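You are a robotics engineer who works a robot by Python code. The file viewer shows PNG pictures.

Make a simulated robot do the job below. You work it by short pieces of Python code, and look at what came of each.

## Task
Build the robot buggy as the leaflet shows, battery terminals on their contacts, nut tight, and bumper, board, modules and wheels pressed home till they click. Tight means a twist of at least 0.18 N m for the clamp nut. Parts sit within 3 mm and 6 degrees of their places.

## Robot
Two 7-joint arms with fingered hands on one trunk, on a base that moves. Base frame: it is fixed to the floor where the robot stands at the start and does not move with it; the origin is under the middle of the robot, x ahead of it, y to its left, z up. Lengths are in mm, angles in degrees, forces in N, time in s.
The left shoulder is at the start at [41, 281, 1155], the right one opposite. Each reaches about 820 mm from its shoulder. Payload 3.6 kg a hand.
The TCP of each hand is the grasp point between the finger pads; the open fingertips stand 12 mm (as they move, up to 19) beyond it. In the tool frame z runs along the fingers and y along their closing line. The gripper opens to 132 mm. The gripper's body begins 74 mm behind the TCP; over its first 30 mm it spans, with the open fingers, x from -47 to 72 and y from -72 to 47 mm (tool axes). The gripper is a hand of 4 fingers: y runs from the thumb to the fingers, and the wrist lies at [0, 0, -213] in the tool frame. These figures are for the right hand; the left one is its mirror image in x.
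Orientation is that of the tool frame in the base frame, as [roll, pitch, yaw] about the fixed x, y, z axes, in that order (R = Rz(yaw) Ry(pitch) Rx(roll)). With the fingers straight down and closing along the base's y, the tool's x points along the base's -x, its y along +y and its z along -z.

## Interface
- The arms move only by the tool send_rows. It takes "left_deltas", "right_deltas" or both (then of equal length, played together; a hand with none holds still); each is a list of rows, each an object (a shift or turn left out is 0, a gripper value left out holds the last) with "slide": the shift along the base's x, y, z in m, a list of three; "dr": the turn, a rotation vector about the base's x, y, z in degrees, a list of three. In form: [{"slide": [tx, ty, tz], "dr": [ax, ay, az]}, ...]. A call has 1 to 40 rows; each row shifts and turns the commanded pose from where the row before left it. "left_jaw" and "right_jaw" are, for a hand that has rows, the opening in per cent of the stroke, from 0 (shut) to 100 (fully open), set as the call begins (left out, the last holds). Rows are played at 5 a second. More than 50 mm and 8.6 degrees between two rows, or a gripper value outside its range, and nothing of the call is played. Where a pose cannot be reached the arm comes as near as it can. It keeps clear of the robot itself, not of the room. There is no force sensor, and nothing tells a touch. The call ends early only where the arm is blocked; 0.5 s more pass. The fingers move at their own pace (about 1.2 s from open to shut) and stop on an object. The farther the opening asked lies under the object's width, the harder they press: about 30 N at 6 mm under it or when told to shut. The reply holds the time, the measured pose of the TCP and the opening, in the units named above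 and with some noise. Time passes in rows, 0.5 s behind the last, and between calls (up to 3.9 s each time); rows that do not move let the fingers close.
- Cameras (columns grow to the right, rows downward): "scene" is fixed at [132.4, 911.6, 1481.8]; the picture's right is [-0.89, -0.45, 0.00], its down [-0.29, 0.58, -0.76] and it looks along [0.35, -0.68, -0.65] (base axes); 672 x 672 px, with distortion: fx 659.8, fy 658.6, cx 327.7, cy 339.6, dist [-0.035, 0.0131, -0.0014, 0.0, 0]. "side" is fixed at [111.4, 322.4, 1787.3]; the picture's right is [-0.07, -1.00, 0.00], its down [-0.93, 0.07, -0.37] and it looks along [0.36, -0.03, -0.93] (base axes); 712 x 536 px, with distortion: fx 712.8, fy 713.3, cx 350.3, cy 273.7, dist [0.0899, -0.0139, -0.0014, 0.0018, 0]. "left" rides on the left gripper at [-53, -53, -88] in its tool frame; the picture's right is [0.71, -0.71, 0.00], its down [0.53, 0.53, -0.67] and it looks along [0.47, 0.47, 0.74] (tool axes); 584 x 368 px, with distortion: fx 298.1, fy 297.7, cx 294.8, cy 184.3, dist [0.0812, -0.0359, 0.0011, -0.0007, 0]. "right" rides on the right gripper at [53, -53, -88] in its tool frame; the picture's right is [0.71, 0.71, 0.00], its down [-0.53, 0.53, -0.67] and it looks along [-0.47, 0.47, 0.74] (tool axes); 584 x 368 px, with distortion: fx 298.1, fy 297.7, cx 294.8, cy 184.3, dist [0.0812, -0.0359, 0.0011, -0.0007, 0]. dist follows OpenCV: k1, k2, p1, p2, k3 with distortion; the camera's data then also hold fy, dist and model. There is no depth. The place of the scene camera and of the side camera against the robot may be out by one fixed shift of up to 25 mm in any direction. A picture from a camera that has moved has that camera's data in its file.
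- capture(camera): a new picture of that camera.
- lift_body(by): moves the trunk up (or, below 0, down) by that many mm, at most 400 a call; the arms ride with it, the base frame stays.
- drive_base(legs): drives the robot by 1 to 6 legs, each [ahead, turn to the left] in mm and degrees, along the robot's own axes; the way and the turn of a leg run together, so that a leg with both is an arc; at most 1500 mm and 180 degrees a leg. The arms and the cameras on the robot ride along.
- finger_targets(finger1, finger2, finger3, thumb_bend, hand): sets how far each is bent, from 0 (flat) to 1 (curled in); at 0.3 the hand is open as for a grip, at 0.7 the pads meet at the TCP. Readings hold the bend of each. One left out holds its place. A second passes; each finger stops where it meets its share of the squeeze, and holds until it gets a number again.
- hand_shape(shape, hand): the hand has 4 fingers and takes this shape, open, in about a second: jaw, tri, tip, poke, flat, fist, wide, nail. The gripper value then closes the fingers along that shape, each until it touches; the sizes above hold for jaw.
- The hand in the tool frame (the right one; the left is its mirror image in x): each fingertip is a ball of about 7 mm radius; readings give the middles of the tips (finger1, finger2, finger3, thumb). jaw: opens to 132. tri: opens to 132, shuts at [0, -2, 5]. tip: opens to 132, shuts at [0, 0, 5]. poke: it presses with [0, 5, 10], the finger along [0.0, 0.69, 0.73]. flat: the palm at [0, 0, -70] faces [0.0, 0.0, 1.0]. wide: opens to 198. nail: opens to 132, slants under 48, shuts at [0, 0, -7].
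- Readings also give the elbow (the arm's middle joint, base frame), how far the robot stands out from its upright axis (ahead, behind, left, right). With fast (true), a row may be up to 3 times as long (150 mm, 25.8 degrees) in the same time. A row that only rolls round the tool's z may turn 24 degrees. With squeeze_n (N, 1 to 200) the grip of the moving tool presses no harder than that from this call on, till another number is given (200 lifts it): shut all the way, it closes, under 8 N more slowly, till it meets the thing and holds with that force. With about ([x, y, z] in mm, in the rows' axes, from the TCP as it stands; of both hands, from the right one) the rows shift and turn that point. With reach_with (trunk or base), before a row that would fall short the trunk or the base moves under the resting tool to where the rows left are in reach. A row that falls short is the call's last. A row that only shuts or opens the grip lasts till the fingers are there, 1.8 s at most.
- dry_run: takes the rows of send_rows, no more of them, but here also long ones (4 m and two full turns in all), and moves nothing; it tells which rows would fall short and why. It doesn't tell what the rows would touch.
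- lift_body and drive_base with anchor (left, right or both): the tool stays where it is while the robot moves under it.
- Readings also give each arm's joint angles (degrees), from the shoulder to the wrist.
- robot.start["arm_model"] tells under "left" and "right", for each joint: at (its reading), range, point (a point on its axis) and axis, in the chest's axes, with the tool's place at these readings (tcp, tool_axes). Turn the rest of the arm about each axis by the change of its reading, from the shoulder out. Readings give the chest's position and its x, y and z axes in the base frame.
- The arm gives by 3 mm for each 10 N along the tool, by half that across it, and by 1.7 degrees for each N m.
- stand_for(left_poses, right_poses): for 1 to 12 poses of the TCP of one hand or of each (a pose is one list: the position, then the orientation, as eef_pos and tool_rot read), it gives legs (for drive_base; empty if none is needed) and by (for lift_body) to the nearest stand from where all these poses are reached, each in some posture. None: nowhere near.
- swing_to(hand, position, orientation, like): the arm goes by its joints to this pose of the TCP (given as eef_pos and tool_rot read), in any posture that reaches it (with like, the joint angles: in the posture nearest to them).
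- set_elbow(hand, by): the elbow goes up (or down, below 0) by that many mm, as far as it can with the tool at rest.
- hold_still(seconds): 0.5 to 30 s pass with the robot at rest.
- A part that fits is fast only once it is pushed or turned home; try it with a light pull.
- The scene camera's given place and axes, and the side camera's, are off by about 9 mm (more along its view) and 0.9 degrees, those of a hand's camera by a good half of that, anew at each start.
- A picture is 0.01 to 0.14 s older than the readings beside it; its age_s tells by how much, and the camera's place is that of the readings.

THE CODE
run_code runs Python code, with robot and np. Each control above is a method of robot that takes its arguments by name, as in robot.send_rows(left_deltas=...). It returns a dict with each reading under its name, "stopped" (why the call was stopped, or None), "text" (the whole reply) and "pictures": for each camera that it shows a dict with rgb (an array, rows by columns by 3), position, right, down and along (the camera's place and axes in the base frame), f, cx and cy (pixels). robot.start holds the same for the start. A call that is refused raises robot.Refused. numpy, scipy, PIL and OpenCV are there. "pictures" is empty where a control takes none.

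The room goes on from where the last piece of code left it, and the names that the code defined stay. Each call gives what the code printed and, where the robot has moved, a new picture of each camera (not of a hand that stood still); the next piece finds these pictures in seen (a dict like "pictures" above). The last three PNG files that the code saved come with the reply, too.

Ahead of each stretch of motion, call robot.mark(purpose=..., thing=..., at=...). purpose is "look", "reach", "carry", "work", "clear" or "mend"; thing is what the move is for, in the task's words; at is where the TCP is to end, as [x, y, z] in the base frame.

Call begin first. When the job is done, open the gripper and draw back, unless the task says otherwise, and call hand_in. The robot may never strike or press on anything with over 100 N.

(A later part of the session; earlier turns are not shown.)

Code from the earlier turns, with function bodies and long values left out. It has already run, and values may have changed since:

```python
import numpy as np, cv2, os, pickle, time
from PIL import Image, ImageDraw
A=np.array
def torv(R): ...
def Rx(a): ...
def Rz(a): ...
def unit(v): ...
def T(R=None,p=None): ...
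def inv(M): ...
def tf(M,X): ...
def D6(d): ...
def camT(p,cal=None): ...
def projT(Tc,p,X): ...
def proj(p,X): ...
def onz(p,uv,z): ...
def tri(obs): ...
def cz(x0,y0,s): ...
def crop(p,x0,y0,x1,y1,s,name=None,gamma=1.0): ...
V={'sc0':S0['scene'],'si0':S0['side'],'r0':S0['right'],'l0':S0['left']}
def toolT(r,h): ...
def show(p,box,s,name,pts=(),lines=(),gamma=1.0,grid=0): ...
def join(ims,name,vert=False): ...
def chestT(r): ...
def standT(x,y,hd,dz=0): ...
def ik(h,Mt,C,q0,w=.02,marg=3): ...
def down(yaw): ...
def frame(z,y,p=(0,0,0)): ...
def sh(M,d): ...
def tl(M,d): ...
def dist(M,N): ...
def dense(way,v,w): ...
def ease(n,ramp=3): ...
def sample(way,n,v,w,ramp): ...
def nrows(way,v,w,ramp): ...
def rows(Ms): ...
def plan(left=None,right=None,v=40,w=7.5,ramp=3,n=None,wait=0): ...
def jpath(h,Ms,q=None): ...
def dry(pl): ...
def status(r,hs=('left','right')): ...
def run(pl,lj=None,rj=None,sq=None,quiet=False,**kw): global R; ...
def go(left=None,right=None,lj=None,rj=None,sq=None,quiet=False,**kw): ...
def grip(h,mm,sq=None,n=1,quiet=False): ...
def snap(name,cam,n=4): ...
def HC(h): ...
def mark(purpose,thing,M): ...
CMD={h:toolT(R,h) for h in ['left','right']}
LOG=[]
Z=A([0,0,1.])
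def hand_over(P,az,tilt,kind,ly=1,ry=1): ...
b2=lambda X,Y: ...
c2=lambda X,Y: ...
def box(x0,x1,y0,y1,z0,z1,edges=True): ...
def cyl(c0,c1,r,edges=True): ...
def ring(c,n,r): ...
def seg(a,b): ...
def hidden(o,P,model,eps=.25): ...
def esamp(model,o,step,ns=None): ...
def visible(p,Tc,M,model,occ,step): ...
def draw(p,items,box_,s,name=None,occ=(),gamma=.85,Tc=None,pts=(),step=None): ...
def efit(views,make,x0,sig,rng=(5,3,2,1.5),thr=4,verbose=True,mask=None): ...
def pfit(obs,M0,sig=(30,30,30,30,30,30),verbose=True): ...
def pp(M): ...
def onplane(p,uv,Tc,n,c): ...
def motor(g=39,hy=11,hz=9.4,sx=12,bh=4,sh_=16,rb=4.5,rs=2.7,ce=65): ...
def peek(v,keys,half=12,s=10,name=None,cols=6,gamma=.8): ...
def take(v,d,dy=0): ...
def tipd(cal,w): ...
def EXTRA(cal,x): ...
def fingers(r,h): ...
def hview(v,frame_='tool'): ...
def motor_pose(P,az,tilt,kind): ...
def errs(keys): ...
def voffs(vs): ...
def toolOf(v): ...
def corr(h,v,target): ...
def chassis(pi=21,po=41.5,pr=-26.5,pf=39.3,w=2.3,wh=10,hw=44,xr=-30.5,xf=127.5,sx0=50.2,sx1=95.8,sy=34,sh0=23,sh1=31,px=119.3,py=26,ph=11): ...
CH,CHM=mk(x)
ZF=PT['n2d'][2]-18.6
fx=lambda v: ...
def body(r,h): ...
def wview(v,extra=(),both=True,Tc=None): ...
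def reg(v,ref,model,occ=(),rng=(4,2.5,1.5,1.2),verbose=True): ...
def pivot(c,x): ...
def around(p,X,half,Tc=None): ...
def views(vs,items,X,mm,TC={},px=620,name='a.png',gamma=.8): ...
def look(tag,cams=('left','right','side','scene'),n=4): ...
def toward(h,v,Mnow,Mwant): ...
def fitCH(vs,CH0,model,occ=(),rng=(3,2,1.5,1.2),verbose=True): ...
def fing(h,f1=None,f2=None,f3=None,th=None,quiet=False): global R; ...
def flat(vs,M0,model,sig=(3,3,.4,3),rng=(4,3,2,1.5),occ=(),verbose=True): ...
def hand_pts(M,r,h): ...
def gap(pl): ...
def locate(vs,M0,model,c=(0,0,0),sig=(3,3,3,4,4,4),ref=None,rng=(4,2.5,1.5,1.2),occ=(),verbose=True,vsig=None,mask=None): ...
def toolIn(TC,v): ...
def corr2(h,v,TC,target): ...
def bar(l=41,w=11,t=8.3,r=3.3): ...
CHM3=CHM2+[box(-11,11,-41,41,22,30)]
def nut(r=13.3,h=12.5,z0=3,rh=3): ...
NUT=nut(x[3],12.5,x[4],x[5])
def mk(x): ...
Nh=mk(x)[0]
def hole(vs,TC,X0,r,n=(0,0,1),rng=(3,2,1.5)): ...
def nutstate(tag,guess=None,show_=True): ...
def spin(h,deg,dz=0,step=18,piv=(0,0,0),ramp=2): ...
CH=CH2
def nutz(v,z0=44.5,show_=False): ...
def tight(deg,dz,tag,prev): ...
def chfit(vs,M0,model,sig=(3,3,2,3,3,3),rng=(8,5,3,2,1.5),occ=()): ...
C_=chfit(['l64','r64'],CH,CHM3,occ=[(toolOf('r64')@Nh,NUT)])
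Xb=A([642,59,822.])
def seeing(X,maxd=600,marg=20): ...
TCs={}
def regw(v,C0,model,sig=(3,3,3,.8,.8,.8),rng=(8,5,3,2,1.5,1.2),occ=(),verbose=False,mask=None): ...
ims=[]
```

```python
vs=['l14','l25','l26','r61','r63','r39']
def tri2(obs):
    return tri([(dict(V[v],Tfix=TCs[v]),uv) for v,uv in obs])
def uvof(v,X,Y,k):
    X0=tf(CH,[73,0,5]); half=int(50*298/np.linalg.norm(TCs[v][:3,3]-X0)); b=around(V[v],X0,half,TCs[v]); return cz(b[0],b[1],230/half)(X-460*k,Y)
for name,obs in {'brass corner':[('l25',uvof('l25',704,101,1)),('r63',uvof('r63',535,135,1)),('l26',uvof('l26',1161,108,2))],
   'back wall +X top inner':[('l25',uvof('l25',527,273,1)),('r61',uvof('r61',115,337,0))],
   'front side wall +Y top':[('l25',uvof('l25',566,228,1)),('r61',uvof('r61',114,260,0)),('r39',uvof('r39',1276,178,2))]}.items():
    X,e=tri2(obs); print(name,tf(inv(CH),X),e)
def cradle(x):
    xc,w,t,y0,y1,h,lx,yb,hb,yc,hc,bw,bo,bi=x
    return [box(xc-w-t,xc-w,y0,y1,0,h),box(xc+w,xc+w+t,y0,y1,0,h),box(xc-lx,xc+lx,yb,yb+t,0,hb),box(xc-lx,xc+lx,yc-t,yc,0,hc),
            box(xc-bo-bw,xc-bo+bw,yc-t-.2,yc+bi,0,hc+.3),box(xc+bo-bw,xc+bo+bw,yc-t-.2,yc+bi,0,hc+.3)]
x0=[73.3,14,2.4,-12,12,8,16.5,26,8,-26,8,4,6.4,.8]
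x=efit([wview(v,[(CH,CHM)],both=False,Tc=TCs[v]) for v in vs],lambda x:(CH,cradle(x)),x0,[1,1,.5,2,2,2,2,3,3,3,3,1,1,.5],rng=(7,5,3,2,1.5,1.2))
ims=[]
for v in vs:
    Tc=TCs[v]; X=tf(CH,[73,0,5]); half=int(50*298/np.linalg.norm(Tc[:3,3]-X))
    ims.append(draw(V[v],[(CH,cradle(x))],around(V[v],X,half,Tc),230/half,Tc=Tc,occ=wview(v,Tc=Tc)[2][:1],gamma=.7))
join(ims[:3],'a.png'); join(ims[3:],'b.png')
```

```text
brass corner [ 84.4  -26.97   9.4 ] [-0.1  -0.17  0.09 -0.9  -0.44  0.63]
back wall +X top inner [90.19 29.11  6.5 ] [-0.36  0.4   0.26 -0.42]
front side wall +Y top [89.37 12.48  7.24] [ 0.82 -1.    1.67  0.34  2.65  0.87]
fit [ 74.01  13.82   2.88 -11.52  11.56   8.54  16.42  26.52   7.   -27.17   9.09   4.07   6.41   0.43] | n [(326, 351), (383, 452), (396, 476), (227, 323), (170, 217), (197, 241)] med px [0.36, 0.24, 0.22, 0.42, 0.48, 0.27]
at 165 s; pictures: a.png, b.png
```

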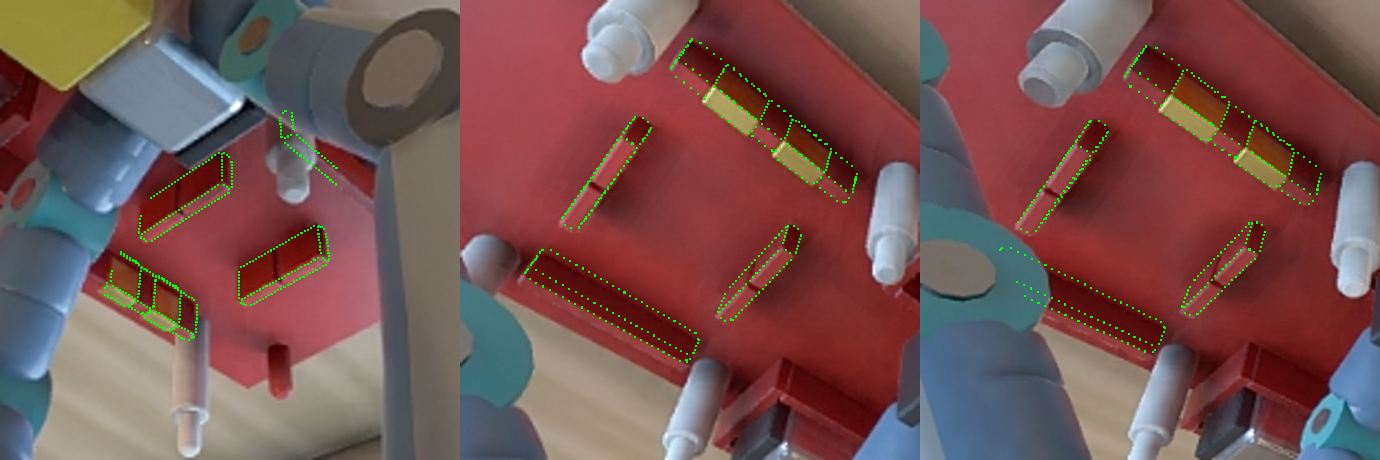

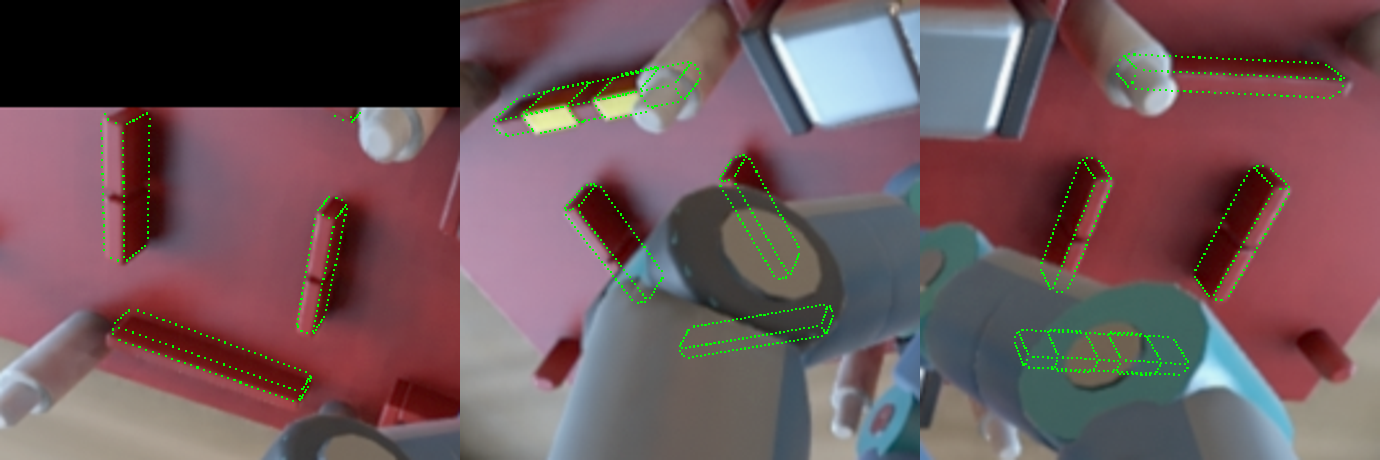

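```python
x0=[73.7,13.8,2.9,-11.5,11.5,8.7,16.6,27.2,9,-27.2,9,4,6.4,.4]
xcr=efit([wview(v,[(CH,CHM)],both=False,Tc=TCs[v]) for v in vs],lambda x:(CH,cradle(x)),x0,[1,1,.5,2,2,2,2,.6,.3,3,3,1,1,.5],rng=(3,2,1.5,1.2))
CRADLE=cradle(xcr); CHM4=CHM3+CRADLE+[cyl([0,0,33.3],[0,0,41.6],13.5)]
# battery frame: x across, y along (terminals at -y), z up from bottom, origin at the body's centre
def batt(x):
    L,W,H,tl_=x
    return [box(-W/2,W/2,-L/2,L/2,0,H),cyl([-6.4,-L/2-tl_,H/2],[-6.4,-L/2,H/2],3.6),cyl([6.4,-L/2-tl_,H/2],[6.4,-L/2,H/2],3.6)]
u=cz(470,125,9); p=V['si64']
P=onz(p,[u(115,230),u(405,237),u(405,380),u(113,362)],ZF+17.5); print(P, np.linalg.norm(P[0]-P[1]),np.linalg.norm(P[1]-P[2]))
d=(P[0]+P[3]-P[1]-P[2]); BT=T(Rz(np.degrees(np.arctan2(d[1],d[0]))-90),[*P.mean(0)[:2],ZF])
x=efit([wview(v) for v in ['si64','si57','si44']],lambda x:(BT@T(Rz(x[2]),[x[0],x[1],0]),batt(x[3:])),[0,0,0,48,26.5,17.5,4],[2,2,3,2,.5,.5,1],rng=(2,1.5,1.2))
BT=BT@T(Rz(x[2]),[x[0],x[1],0]); BATT=batt(x[3:]); print(pp(BT))
draw(p,[(BT,BATT)],(470,125,560,190),9,'a.png')
```

```text
fit [ 74.01  13.88   2.8  -11.51  11.58   8.56  16.46  27.41   9.05 -27.24   9.09   4.07   6.41   0.5 ] | n [(323, 352), (431, 458), (419, 469), (282, 321), (172, 217), (188, 246)] med px [0.37, 0.25, 0.24, 0.36, 0.49, 0.32]
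[[662.24  83.25 830.56]
 [656.58  35.64 830.56]
 [629.82  39.78 830.56]
 [637.45  87.04 830.56]] 47.940155321503234 27.076717765033973
fit [ 0.49 -0.27 -1.52 47.65 26.24 17.37  4.45] | n [(100, 101), (100, 101), (100, 101)] med px [0.2, 0.19, 0.2]
[646.97  61.09 813.06   0.     0.    -9.5 ]
at 165 s; pictures: a.png
```

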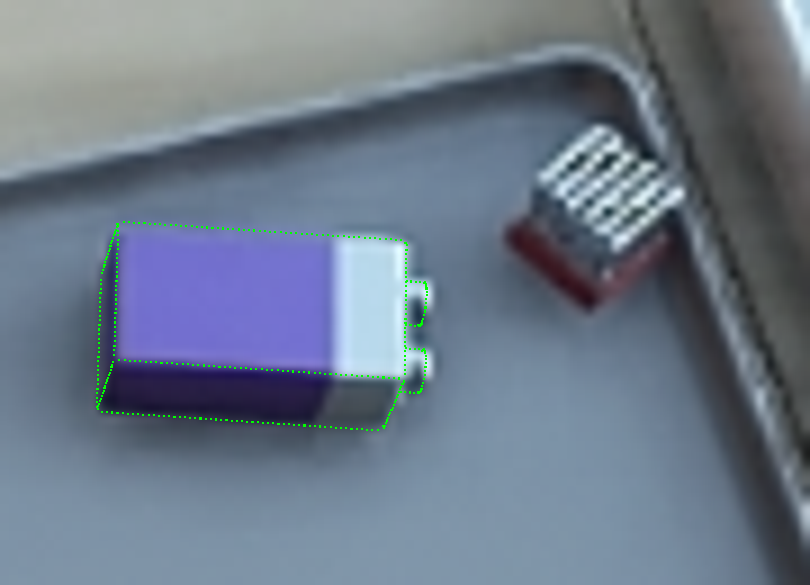

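```python
last=None
for i,e in enumerate(LOG):
    r=e['r']
    for h in ('left','right'):
        if r[h+'_shape'] not in('jaw',):
            key=(h,r[h+'_shape'],round(r[h+'_opening']/3),tuple(np.round(A(r[h+'_bend'])*20)))
            if key!=globals().get('last_'+h): print(i,h,r[h+'_shape'],r[h+'_opening'],A(r[h+'_fingertips']).round(0).astype(int).tolist(),r[h+'_bend'])
            globals()['last_'+h]=key
print([k for k in V if k.startswith('sc')])
ims=[]
for v,b,s_ in (('si64',(480,100,620,240),4.6),('sc63',(220,190,340,310),5.4)):
    ims.append(show(V[v],b,s_,None,pts=[A([633,-33,842.7]),A([633,-39,835]),A([660,-35,835]),A([656,3,ZF])],gamma=.9))
join(ims,'a.png')
```

```text
0 right tip 48.8 [[93, 0, -7], [0, 30, 4], [-91, 0, -6], [0, -31, 5]] [0.07, 0.55, 0.09, 0.55]
1 right tip 29.4 [[95, 0, -8], [0, 22, 6], [-96, 0, -7], [1, -22, 5]] [0.07, 0.61, 0.06, 0.61]
2 right tip 16.0 [[87, 0, -2], [0, 16, 4], [-87, 0, -2], [0, -14, 5]] [0.15, 0.65, 0.15, 0.65]
3 right tip 16.0 [[83, 0, 1], [0, 16, 4], [-76, 0, 4], [0, -14, 5]] [0.19, 0.65, 0.27, 0.65]
4 left tip 43.9 [[-95, 0, -9], [0, 29, 5], [96, 0, -9], [0, -29, 5]] [0.05, 0.57, 0.05, 0.57]
4 right tip 16.0 [[79, -1, 3], [0, 16, 4], [-75, 0, 4], [0, -14, 5]] [0.24, 0.65, 0.28, 0.65]
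6 left tip 14.4 [[-88, 0, -2], [0, 15, 5], [85, 0, -1], [0, -10, 5]] [0.13, 0.65, 0.16, 0.67]
7 left tip 14.4 [[-76, 0, 3], [0, 15, 5], [82, 0, 1], [0, -10, 5]] [0.27, 0.65, 0.19, 0.67]
7 right tip 41.4 [[95, 1, -9], [0, 27, 5], [-96, 0, -8], [0, -28, 5]] [0.07, 0.58, 0.07, 0.57]
10 left tip 15.1 [[-76, 0, 3], [0, 14, 4], [85, -1, 0], [0, -12, 4]] [0.27, 0.66, 0.17, 0.67]
11 left tip 30.4 [[-96, 0, -9], [0, 22, 5], [96, 0, -8], [0, -21, 5]] [0.05, 0.61, 0.05, 0.61]
12 right tip 38.1 [[94, 0, -8], [1, 26, 5], [-95, 1, -8], [0, -25, 5]] [0.06, 0.59, 0.06, 0.58]
13 right fingers 86.9 [[101, 0, -14], [0, 25, 11], [-101, 0, -14], [0, -1, 3]] [0.0, 0.56, 0.0, 0.73]
14 right tip 41.1 [[96, 0, -10], [1, 28, 5], [-95, 0, -8], [-1, -25, 5]] [0.05, 0.57, 0.06, 0.58]
15 right tip 40.7 [[96, 0, -9], [0, 27, 6], [-95, 0, -8], [-1, -25, 5]] [0.05, 0.58, 0.06, 0.58]
16 right tip 19.8 [[88, 0, -2], [0, 15, 4], [-84, 0, 0], [0, -14, 3]] [0.15, 0.66, 0.18, 0.64]
17 right tip 19.8 [[77, 0, 3], [0, 15, 4], [-78, 0, 2], [0, -14, 3]] [0.25, 0.66, 0.25, 0.64]
18 left tip 43.8 [[-95, 0, -8], [0, 29, 4], [96, 0, -8], [0, -28, 6]] [0.06, 0.57, 0.05, 0.57]
20 left tip 14.7 [[-89, 0, -3], [0, 13, 6], [89, -1, -3], [1, -12, 4]] [0.13, 0.66, 0.13, 0.66]
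21 left fingers 80.2 [[-93, 0, -7], [0, 13, 6], [98, 1, -12], [1, -12, 4]] [0.07, 0.66, 0.0, 0.66]
21 right tip 40.5 [[91, 0, -4], [0, 26, 5], [-90, 0, -4], [0, -27, 5]] [0.11, 0.58, 0.12, 0.58]
22 right tip 40.7 [[93, 0, -7], [0, 26, 5], [-96, -1, -10], [0, -27, 5]] [0.08, 0.58, 0.06, 0.58]
25 left tip 29.7 [[-96, 0, -10], [0, 21, 5], [96, 0, -11], [0, -21, 5]] [0.06, 0.61, 0.05, 0.61]
26 right tip 94.1 [[93, 0, -7], [0, 54, 5], [-96, -1, -10], [0, -54, 5]] [0.08, 0.41, 0.06, 0.42]
28 right tip 75.6 [[88, 0, -3], [0, 44, 5], [-90, 0, -5], [-1, -44, 6]] [0.14, 0.47, 0.12, 0.46]
29 right tip 82.6 [[77, 0, 3], [0, 44, 5], [-75, 0, 4], [-1, -44, 6]] [0.26, 0.47, 0.27, 0.46]
34 right tip 99.5 [[96, -1, -9], [1, 57, 5], [-95, 0, -9], [-1, -56, 5]] [0.06, 0.4, 0.06, 0.4]
['sc0', 'sc2', 'sc3', 'sc4', 'sc5', 'sc8', 'sc12', 'sc13', 'sc14', 'sc15', 'sc17', 'sc18', 'sc21', 'sc25', 'sc26', 'sc27', 'sc30', 'sc44', 'sc46', 'sc63']
at 165 s; pictures: a.png
```

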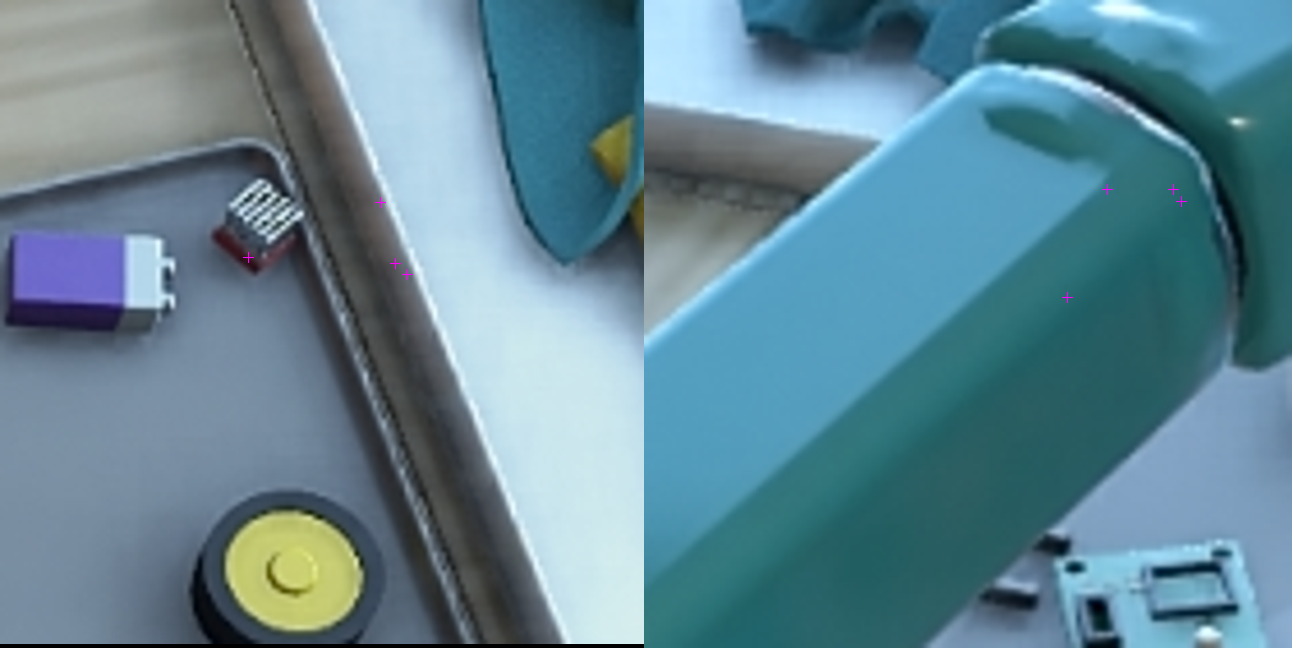

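```python
X=tf(CH,[60,0,-8])
for v,d in seeing(X,500):
    c=tf(inv(CH),camT(V[v])[:3,3]); print(v,c.round(0),'el',round(np.degrees(np.arctan2(c[2],np.hypot(c[0]-60,c[1])))),end=' | ')
join([crop(V['l64'],200,200,360,330,4,gamma=.6),crop(V['sc63'],140,495,270,575,6,gamma=.7)],'a.png')
```

```text
r2 [  97. -162.  333.] el 64 | l8 [142. -20. 269.] el 73 | r8 [284. -91. 134.] el 29 | r9 [284. -91. 135.] el 29 | r11 [284. -91. 135.] el 29 | l12 [-31.  99. 148.] el 48 | l13 [-27.  93. 141.] el 48 | l14 [-28.  94. 117.] el 42 | l15 [-28.  95. 162.] el 52 | l21 [166.  30. 270.] el 68 | r21 [ 258. -143.  124.] el 27 | l22 [188.  23. 234.] el 61 | l23 [188.  23. 234.] el 61 | r23 [ 257. -144.  124.] el 27 | l24 [188.  23. 234.] el 61 | r24 [ 256. -143.  124.] el 27 | l25 [ 89. -93. 135.] el 54 | l26 [ 90. -92. 111.] el 49 | l27 [ 88. -97. 170.] el 59 | l30 [ 181. -153.  119.] el 31 | r33 [ 49.  53. 117.] el 65 | r35 [394.  93. 122.] el 19 | r38 [392.  92. 109.] el 17 | r39 [ -8.  75. 138.] el 54 | l39 [ 182. -119.   79.] el 25 | r40 [-10.  75. 133.] el 52 | r41 [-11.  75. 131.] el 52 | r42 [-10.  76. 130.] el 52 | r43 [-10.  75. 129.] el 51 | l44 [ 182. -119.   79.] el 25 | r44 [-10.  75. 129.] el 51 | r45 [-55.  52. 127.] el 45 | r46 [-55.  52. 127.] el 45 | l46 [ 182. -119.   79.] el 25 | r47 [-10.  76. 125.] el 51 | r48 [-11.  74. 127.] el 51 | l48 [ 182. -118.   79.] el 25 | r49 [-55.  53. 125.] el 45 | l49 [ 182. -119.   78.] el 25 | r50 [ -8.  75. 126.] el 51 | r51 [ -9.  74. 126.] el 51 | l51 [ 182. -118.   78.] el 25 | r52 [-57.  51. 124.] el 44 | l52 [ 182. -119.   78.] el 25 | r53 [ -9.  75. 123.] el 50 | r54 [-11.  75. 124.] el 50 | l54 [ 182. -118.   78.] el 25 | r55 [-10.  75. 128.] el 51 | l55 [ 182. -118.   78.] el 25 | l56 [ 182. -118.   79.] el 25 | r57 [-20. -75.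 127.] el 49 | l57 [ 182. -118.   79.] el 25 | r58 [-56.  52. 127.] el 45 | l58 [ 182. -118.   79.] el 25 | r59 [-10.  73. 127.] el 51 | r60 [-10.  73. 126.] el 51 | l60 [ 182. -118.   78.] el 25 | r61 [ 32. -67. 126.] el 60 | l61 [ 182. -119.   79.] el 25 | r62 [ 32. -67. 128.] el 60 | l62 [ 182. -119.   79.] el 25 | r63 [-16. -74. 127.] el 50 | l63 [ 180. -120.   79.] el 25 | r64 [-47. -58. 126.] el 46 | l64 [ 180. -120.   80.] el 25 |
at 165 s; pictures: a.png
```

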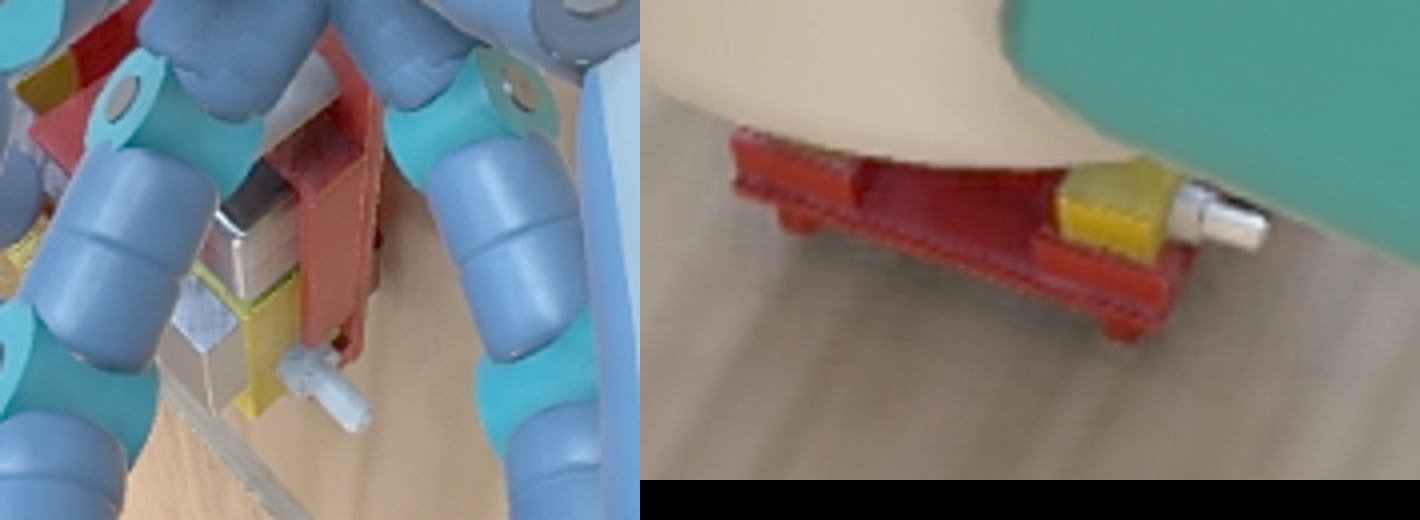

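```python
ims=[]
for v in ['r38','r24','r9']:
    X=tf(CH,[90,0,-5]); half=int(75*298/np.linalg.norm(camT(V[v])[:3,3]-X))
    ims.append(crop(V[v],*around(V[v],X,half),235/half,gamma=.7))
join(ims,'a.png')
join([crop(V['si64'],195,140,390,195,7,gamma=1)],'b.png')
join([crop(V['l44'],0,0,180,190,3.5,gamma=.8),crop(V['r64'],230,260,430,368,3.8,gamma=.8)],'c.png')
```

```text
at 165 s; pictures: a.png, b.png, c.png
```

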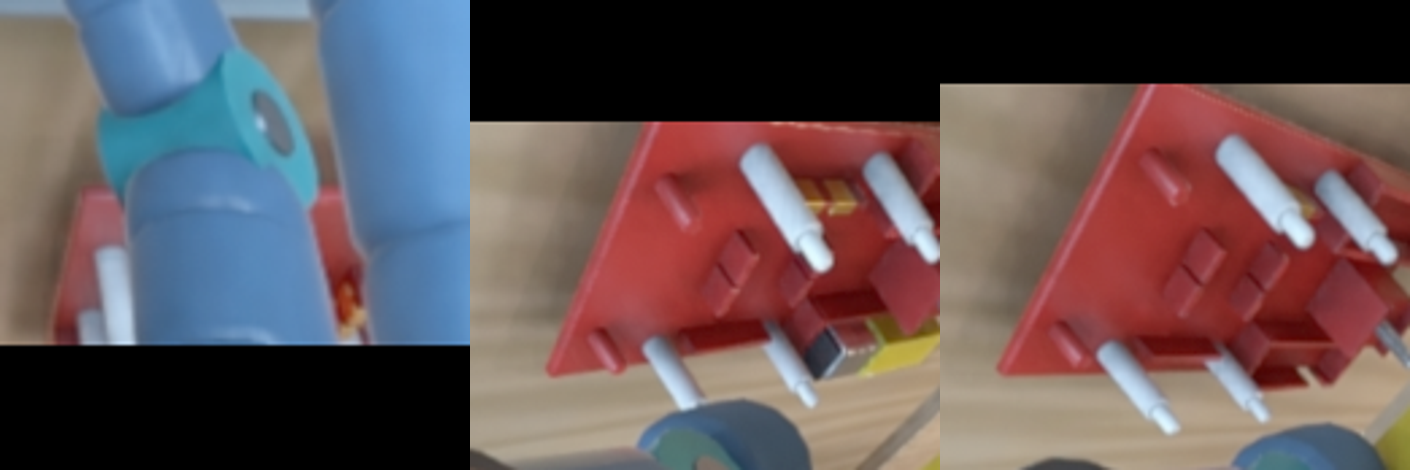

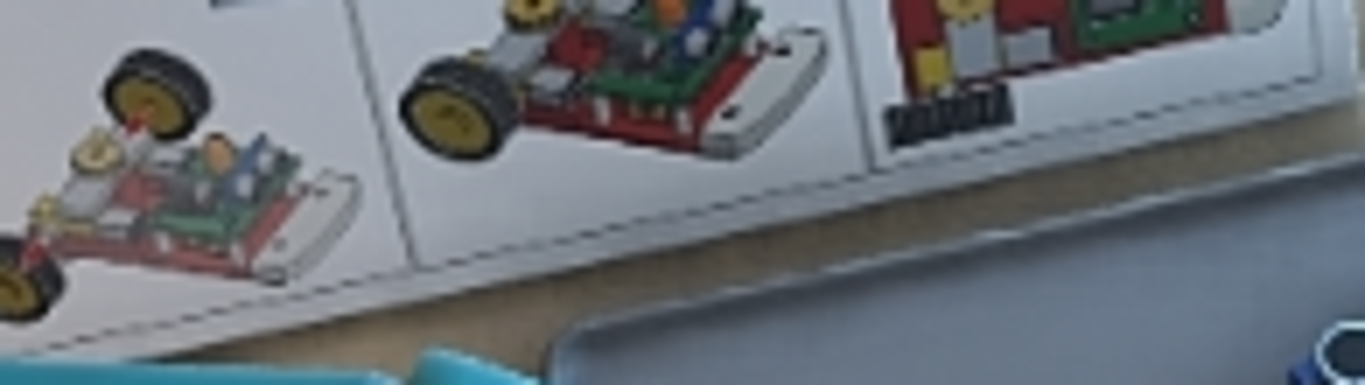

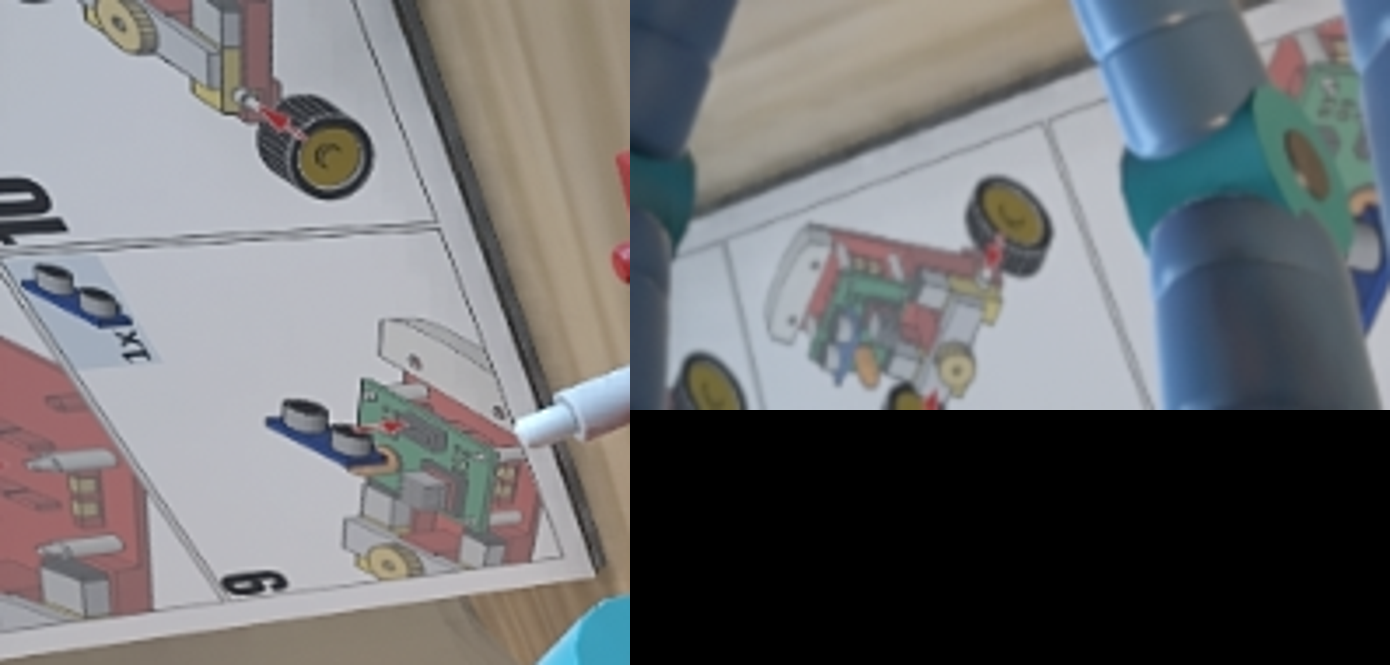

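```python
CH=T(Rz(-82.0),[465.2,583.3,825.49])
BT=T(Rz(-8.5),[647,61,ZF]); BATT=batt([48.3,26.4,17.5,4.5])
# tool in battery frame: y along +x of the battery, tilted 3 deg so that the finger on the terminal side is raised
GB=T(Rx(-3))@frame([0,0,-1],[1,0,0]); GB[:3,3]=[0,2,22]
G=BT@GB; print(pp(G),tf(G,[[95,0,-8],[-95,0,-8]]))
HOV=sh(G,[0,0,55])
c0=CMD['right'].copy(); c1=sh(c0,[0,0,4])
LW2=tl(CMD['left'],[0,0,-130])
CMD['right']=c1
up=sh(c1,[0,0,45]); mid=T(HOV[:3,:3],[500,480,940]); mid2=sh(HOV,[-20,56,35])
pl=plan(right=[up,mid,mid2,HOV],v=45)
pll=plan(left=LW2,v=25); n=len(pl['right']); pl['left']=pll['left']+[LW2]*(n-len(pll['left']))
CMD['right']=c0
print(n); gap(pl); print(jpath('right',pl['right'])[::4].round(0)); print(jpath('left',pl['left'])[[0,4,-1]].round(0))
```

```text
[647.3   62.98 835.06 180.     3.    81.5 ] [[661.38 157.22 838.08]
 [633.33 -30.44 848.02]]
18
hand gap [ 45.  50.  61.  55.  55.  72.  92. 112. 122. 134. 156. 185. 219. 252. 283. 309. 327. 334.]
lowest L [824. 828. 838. 853. 870. 887. 903. 912. 916. 916. 916. 916. 916. 916. 916. 916. 916. 916.]
lowest R [852. 862. 887. 902. 909. 916. 919. 917. 916. 914. 912. 910. 909. 907. 905. 888. 875. 870.]
[[ 92.  -2. -82.  50.  92. -80.  63.   0.]
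 [ 95.  11. -80.  65.  94. -85.  78.   0.]
 [ 90.  35. -81.  83.  94. -86.  81.   0.]
 [ 84.  55. -81.  82.  94. -84.  60.   0.]
 [ 77.  60. -81.  64.  95. -80.  36.   0.]]
[[  90.   13. -104.  111. -142.   91.   -3.    0.]
 [  94.   12.  -99.  121. -136.  100.    1.    0.]
 [  97.    9.  -91.  128. -127.  109.    6.    0.]]
at 165 s; pictures: none, as the robot has not moved
```

```python
mark('clear','clamp nut',c1)
run({'right':[c0,c1]},quiet=True)
mark('reach','battery',HOV)
pl={h:[S[0]]+S for h,S in pl.items()}
run(pl,rj=50,sq=16)
R=robot.hand_shape(shape='tip',hand='right')
look(65)
BT2,TC=locate(['r65','si65'],BT,BATT,sig=(3,3,.3,.1,.1,3),rng=(6,4,2.5,1.5))
print(pp(BT2))
draw(V['r65'],[(BT2,BATT)],(150,20,450,230),4,'a.png',Tc=TC['r65'],occ=wview('r65')[2][:1])
```

```text
right pos [494.  498.3 936.9] err [-153.3   435.32   46.84] [ 0.4  -0.05  4.  ] open 49.3 jaw q [ 94.  16. -80.  70.  94. -87.  84.]
   tips [[31.0, 0.4, 5.0], [0.8, 32.6, 4.9], [-32.0, 0.2, 4.8], [0.0, -31.3, 5.5]] bend [0.55, 0.55, 0.55, 0.55]
left pos [377.8 467.6 896.5] err [ 40.16   9.15 -39.45] [-0.17  0.02 -0.07] open 4.3 jaw q [  95.   12.  -99.  122. -134.  100.    3.]
   tips [[-9.0, -0.3, 4.8], [0.1, 8.0, 6.5], [9.1, 0.1, 6.2], [0.0, -8.3, 4.4]] bend [0.69, 0.68, 0.69, 0.69]
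t 168.9 stopped None chest z 1150.7
fit [-0.03  0.3   0.15 -0.   -0.01 -0.69  0.11  0.    0.11 -0.11 -0.   -0.07] | n [(33, 33), (78, 78), (78, 78), (78, 78)] med px [0.46, 0.24, 0.24, 0.24]
[647.01  61.3  813.21  -0.    -0.01  -9.19]
at 170 s; pictures: scene, right, left, side, a.png
```

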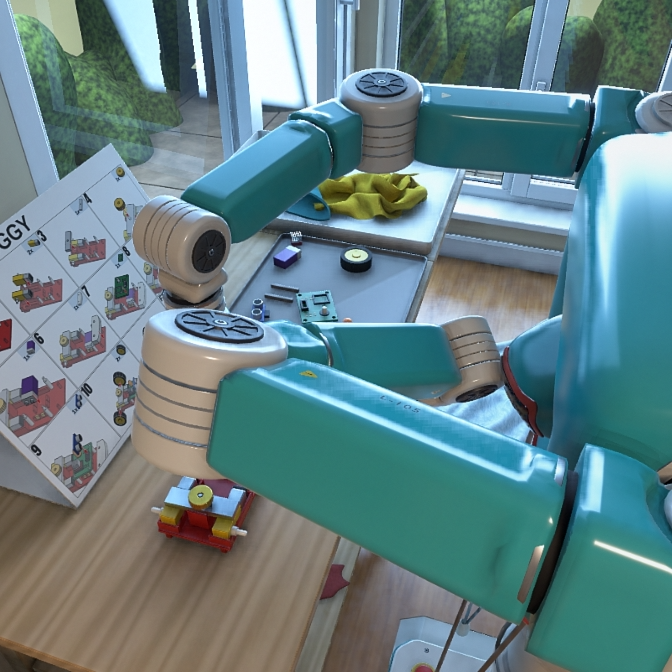

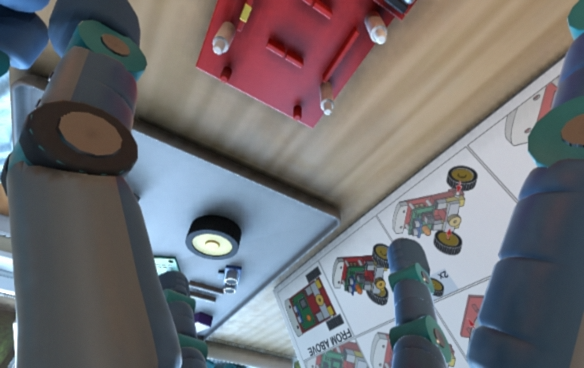

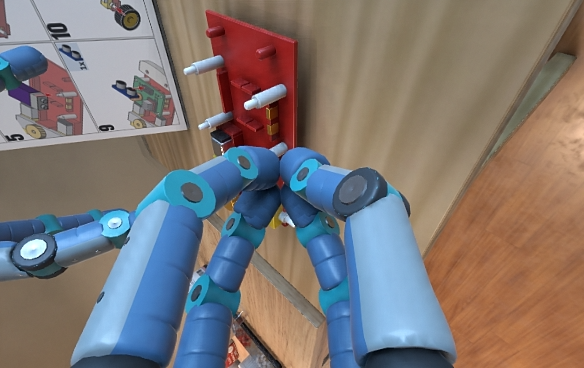

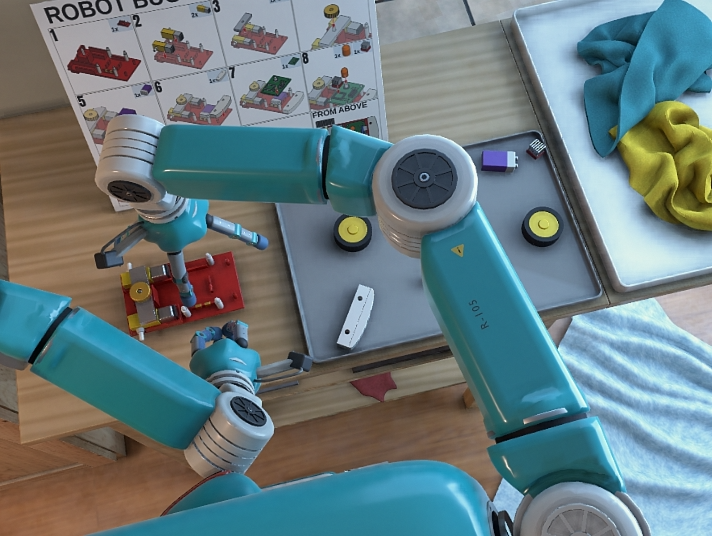

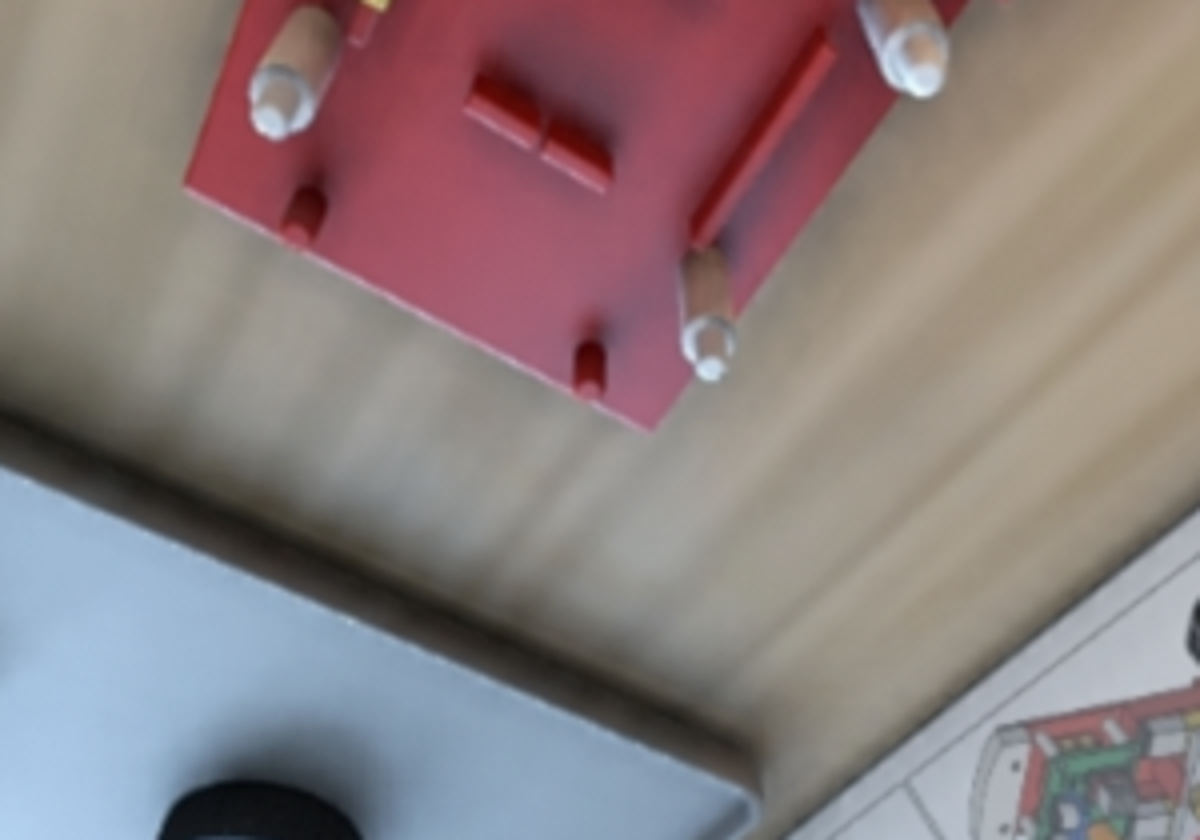

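```python
print(LOG[-1]['r']['text'])
for i,(a,b) in enumerate(zip(pl['left'],pl['right'])): print(i,pp(a),pp(b))
```

```text
clock: 168.9
left_eef_pos: [377.8, 467.6, 896.5]
left_tool_rot: [144.9, 30.1, 136.8]
left_opening: 4.3
left_shape: jaw
left_bend: [0.69, 0.68, 0.69, 0.69]
left_fingertips: [[-9.0, -0.3, 4.8], [0.1, 8.0, 6.5], [9.1, 0.1, 6.2], [0.0, -8.3, 4.4]]
left_joint angles: [94.9, 11.8, -98.7, 121.8, -134.5, 100.1, 2.6]
left_elbow: [344.3, 676.2, 1165.3]
left hand out of reach, approached as far as the arm can: row 6 (row 6: the arm would meet the robot's body; short by 18.0 mm and 0.0 degrees)
right_eef_pos: [494.0, 498.3, 936.9]
right_tool_rot: [-180.0, 2.6, 85.5]
right_opening: 49.3
right_shape: jaw
right_bend: [0.55, 0.55, 0.55, 0.55]
right_fingertips: [[31.0, 0.4, 5.0], [0.8, 32.6, 4.9], [-32.0, 0.2, 4.8], [0.0, -31.3, 5.5]]
right_joint angles: [94.0, 15.9, -79.6, 69.5, 93.8, -86.9, 84.5]
right_elbow: [413.7, 228.2, 1179.7]
left joints allow a turn about the tool's z of: [70.0, -190.0]
right joints allow a turn about the tool's z of: [90.0, -250.0]
trunk travel left (down, up): [-425.0, 251.0]
robot x, y, heading: [27.8, 408.7, 8.2]
stands out: [537.0, 256.0, 349.0, 345.0]
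chest position: [34.8, 412.7, 1150.7]
chest axes: [[0.9893, 0.1433, -0.0287], [-0.1434, 0.9897, 0.0], [0.0284, 0.0041, 0.9996]]
0 [427.71 476.81 844.02 144.74  30.   136.79] [ 463.17  584.31  872.29 -180.      0.    105.  ]
1 [427.71 476.81 844.02 144.74  30.   136.79] [ 463.17  584.31  872.29 -180.      0.    105.  ]
2 [423.82 476.02 847.99 144.74  30.   136.79] [ 463.17  584.31  882.64 -180.      0.    105.  ]
3 [414.36 474.09 857.64 144.74  30.   136.79] [ 463.31  583.91  907.35 -180.      0.01  104.91]
4 [399.35 471.03 872.96 144.74  30.   136.79] [ 471.06  561.95  922.15 -179.9     0.64   99.96]
5 [382.67 467.63 889.98 144.74  30.   136.79] [ 482.57  529.37  929.25 -179.85    1.58   92.63]
6 [365.99 464.23 907.01 144.74  30.   136.79] [ 494.07  496.79  936.34 -179.92    2.52   85.29]
7 [350.98 461.17 922.33 144.74  30.   136.79] [507.15 459.73 939.16 180.     3.    81.5 ]
8 [341.53 459.24 931.97 144.74  30.   136.79] [521.9  417.9  937.43 180.     3.    81.5 ]
9 [337.64 458.45 935.95 144.74  30.   136.79] [536.65 376.07 935.7  180.     3.    81.5 ]
10 [337.64 458.45 935.95 144.74  30.   136.79] [551.4  334.23 933.97 180.     3.    81.5 ]
11 [337.64 458.45 935.95 144.74  30.   136.79] [566.15 292.4  932.24 180.     3.    81.5 ]
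12 [337.64 458.45 935.95 144.74  30.   136.79] [580.9  250.57 930.51 180.     3.    81.5 ]
13 [337.64 458.45 935.95 144.74  30.   136.79] [595.65 208.74 928.78 180.     3.    81.5 ]
14 [337.64 458.45 935.95 144.74  30.   136.79] [610.4  166.9  927.04 180.     3.    81.5 ]
15 [337.64 458.45 935.95 144.74  30.   136.79] [625.09 125.23 924.73 180.     3.    81.5 ]
16 [337.64 458.45 935.95 144.74  30.   136.79] [637.    91.8  908.07 180.     3.    81.5 ]
17 [337.64 458.45 935.95 144.74  30.   136.79] [644.29  71.38 895.31 180.     3.    81.5 ]
18 [337.64 458.45 935.95 144.74  30.   136.79] [647.3   62.98 890.06 180.     3.    81.5 ]
at 170 s; pictures: none, as the robot has not moved
```

```python
CMD['right']=pl['right'][6].copy(); CMD['left']=tl(pl['left'][6],[0,0,18])
def run(pl,lj=None,rj=None,sq=None,quiet=False,**kw):
    global R
    N=len(next(iter(pl.values())))-1
    for i in range(0,N,40):
        a=dict(kw)
        for h,S in pl.items(): a[h+'_deltas']=rows(S[i:i+41])
        if lj is not None: a['left_jaw']=float(np.clip(lj/1.32,0,100))
        if rj is not None: a['right_jaw']=float(np.clip(rj/1.32,0,100))
        if sq is not None: a['squeeze_n']=sq
        R=robot.send_rows(**a)
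        for h,S in pl.items(): CMD[h]=S[min(i+40,N)]
        LOG.append({'cmd':{h:CMD[h].copy() for h in CMD},'r':{k:x for k,x in R.items() if k!='pictures'}})
        odd=[l for l in R['text'].split('\n') if not(': [' in l or l.split(':')[0] in('clock','left_opening','right_opening','left_shape','right_shape'))]
        if R['stopped'] or odd:
            print('!!',R['stopped'],odd); status(R)
            if R['stopped'] or any('out of reach' in l for l in odd): raise RuntimeError('call ended short')
    if not quiet: status(R,tuple(pl))
    return R
def ok(pl):
    r=robot.dry_run(**{h+'_deltas':rows(S) for h,S in pl.items()}); t=r['text']
    print('DRY:',[l for l in t.split('\n') if not(': [' in l or l.split(':')[0] in('clock','left_opening','right_opening','left_shape','right_shape'))])
join([crop(V['l65'],150,230,350,368,3.2,gamma=.7),crop(V['r56'],0,250,584,368,1.3,gamma=.8)],'a.png')
join([Image.fromarray(V['sc0']['rgb']),Image.fromarray(V['si0']['rgb'])],'b.png')
CH=fitCH(['r65','l65','si65','sc65'],CH,CHM4,rng=(5,3,2,1.5)); print(pp(CH))
```

```text
fit [-0.41 -1.33  2.71] | n [(834, 871), (696, 880), (969, 992), (688, 764)] med px [0.44, 0.47, 0.37, 0.37]
[463.82 583.52 825.49   0.     0.   -79.29]
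at 170 s; pictures: a.png, b.png
```

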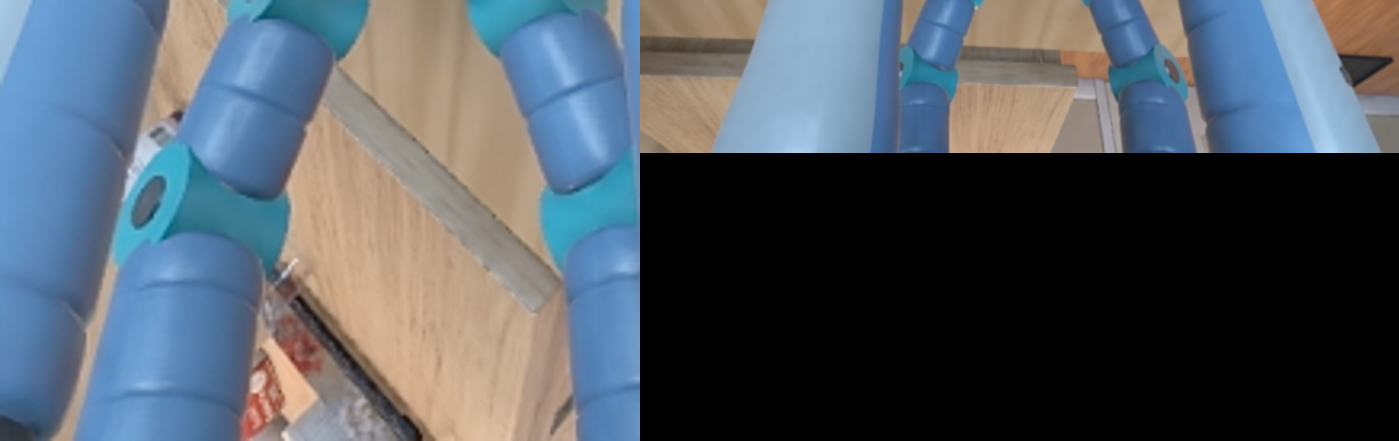

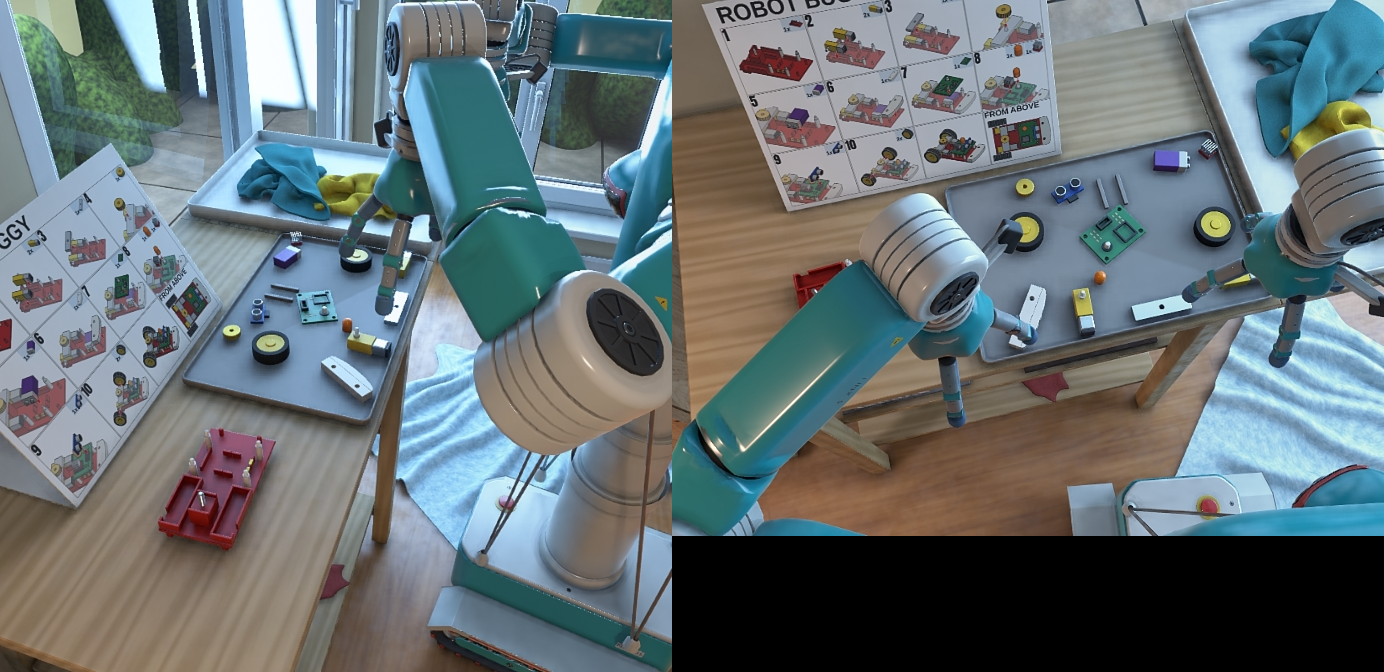

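```python
def tilted(h,p,az,tilt,cam):
    """tool pose coming from azimuth az, tilt from the vertical; cam = angle of the camera round the tool axis: 0 on top, +90 on the side az+90"""
    a=Rz(az)[:,0]; z=-np.sin(np.radians(tilt))*a-np.cos(np.radians(tilt))*Z; top=np.sin(np.radians(tilt))*Z-np.cos(np.radians(tilt))*a; side=np.cross(Z,a)
    c=np.cos(np.radians(cam))*top+np.sin(np.radians(cam))*side
    ct=unit([1,-1,0]) if h=='right' else unit([-1,-1,0])
    Rw=np.stack([c,np.cross(z,c),z],1); Rt=np.stack([ct,np.cross([0,0,1],ct),[0,0,1]],1)
    return T(Rw@Rt.T,p)
cur=inv(CH)@CMD['left']
for cam in range(60,130,5): print(cam,dist(tilted('left',cur[:3,3],270,45,cam),cur)[1].round(1),end=' | ')
LW=CH@tilted('left',[-30,-45,88],198,45,95)
print(pp(LW),tf(inv(CH),(LW@HC('left'))[:3,3]),projT(LW@HC('left'),V['l65'],tf(CH,[[74,0,5],[119,26,10],[119,-26,10],[74,-28,9]])))
pl=plan(left=LW,right=[mid2,HOV],v=45)
gap(pl); print(jpath('left',pl['left'])[::3].round(0)); ok(pl)
```

```text
60 29.4 | 65 24.4 | 70 19.4 | 75 14.4 | 80 9.4 | 85 4.5 | 90 0.8 | 95 5.6 | 100 10.6 | 105 15.6 | 110 20.6 | 115 25.6 | 120 30.6 | 125 35.6 | [414.03 604.64 913.49 142.55  27.03  59.39] [ -72.34 -146.39  141.77] [[259.72  79.69]
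 [220.2   80.21]
 [214.5   19.06]
 [256.64  46.57]]
hand gap [ 27.  26.  28.  44.  84. 118. 151. 192. 237. 286. 336. 386. 427. 453. 463.]
lowest L [875. 875. 876. 878. 879. 881. 883. 884. 886. 888. 889. 891. 893. 894. 894.]
lowest R [914. 914. 913. 912. 911. 910. 909. 908. 906. 905. 904. 900. 885. 873. 868.]
[[  95.   11.  -99.  121. -135.  100.    3.    0.]
 [  96.   19. -104.  129. -143.   92.   -3.    0.]
 [ 100.   35. -114.  137. -159.   72.  -16.    0.]
 [  89.   57. -108.  137. -163.   46.  -49.    0.]
 [ 100.   64. -122.  128. -163.   13.  -64.    0.]]
DRY: ["left hand would fall short: row 1, 2, 3, 4, 5, 6, 7, 8, 9, 10, 11, 12, 13 (row 1: the arm would meet the robot's body; short by 3.0 mm and 2.0 degrees; another posture of the arm reaches the last pose; with reach_with the robot looks for a place from which the rows are in reach)"]
at 170 s; pictures: scene, side
```

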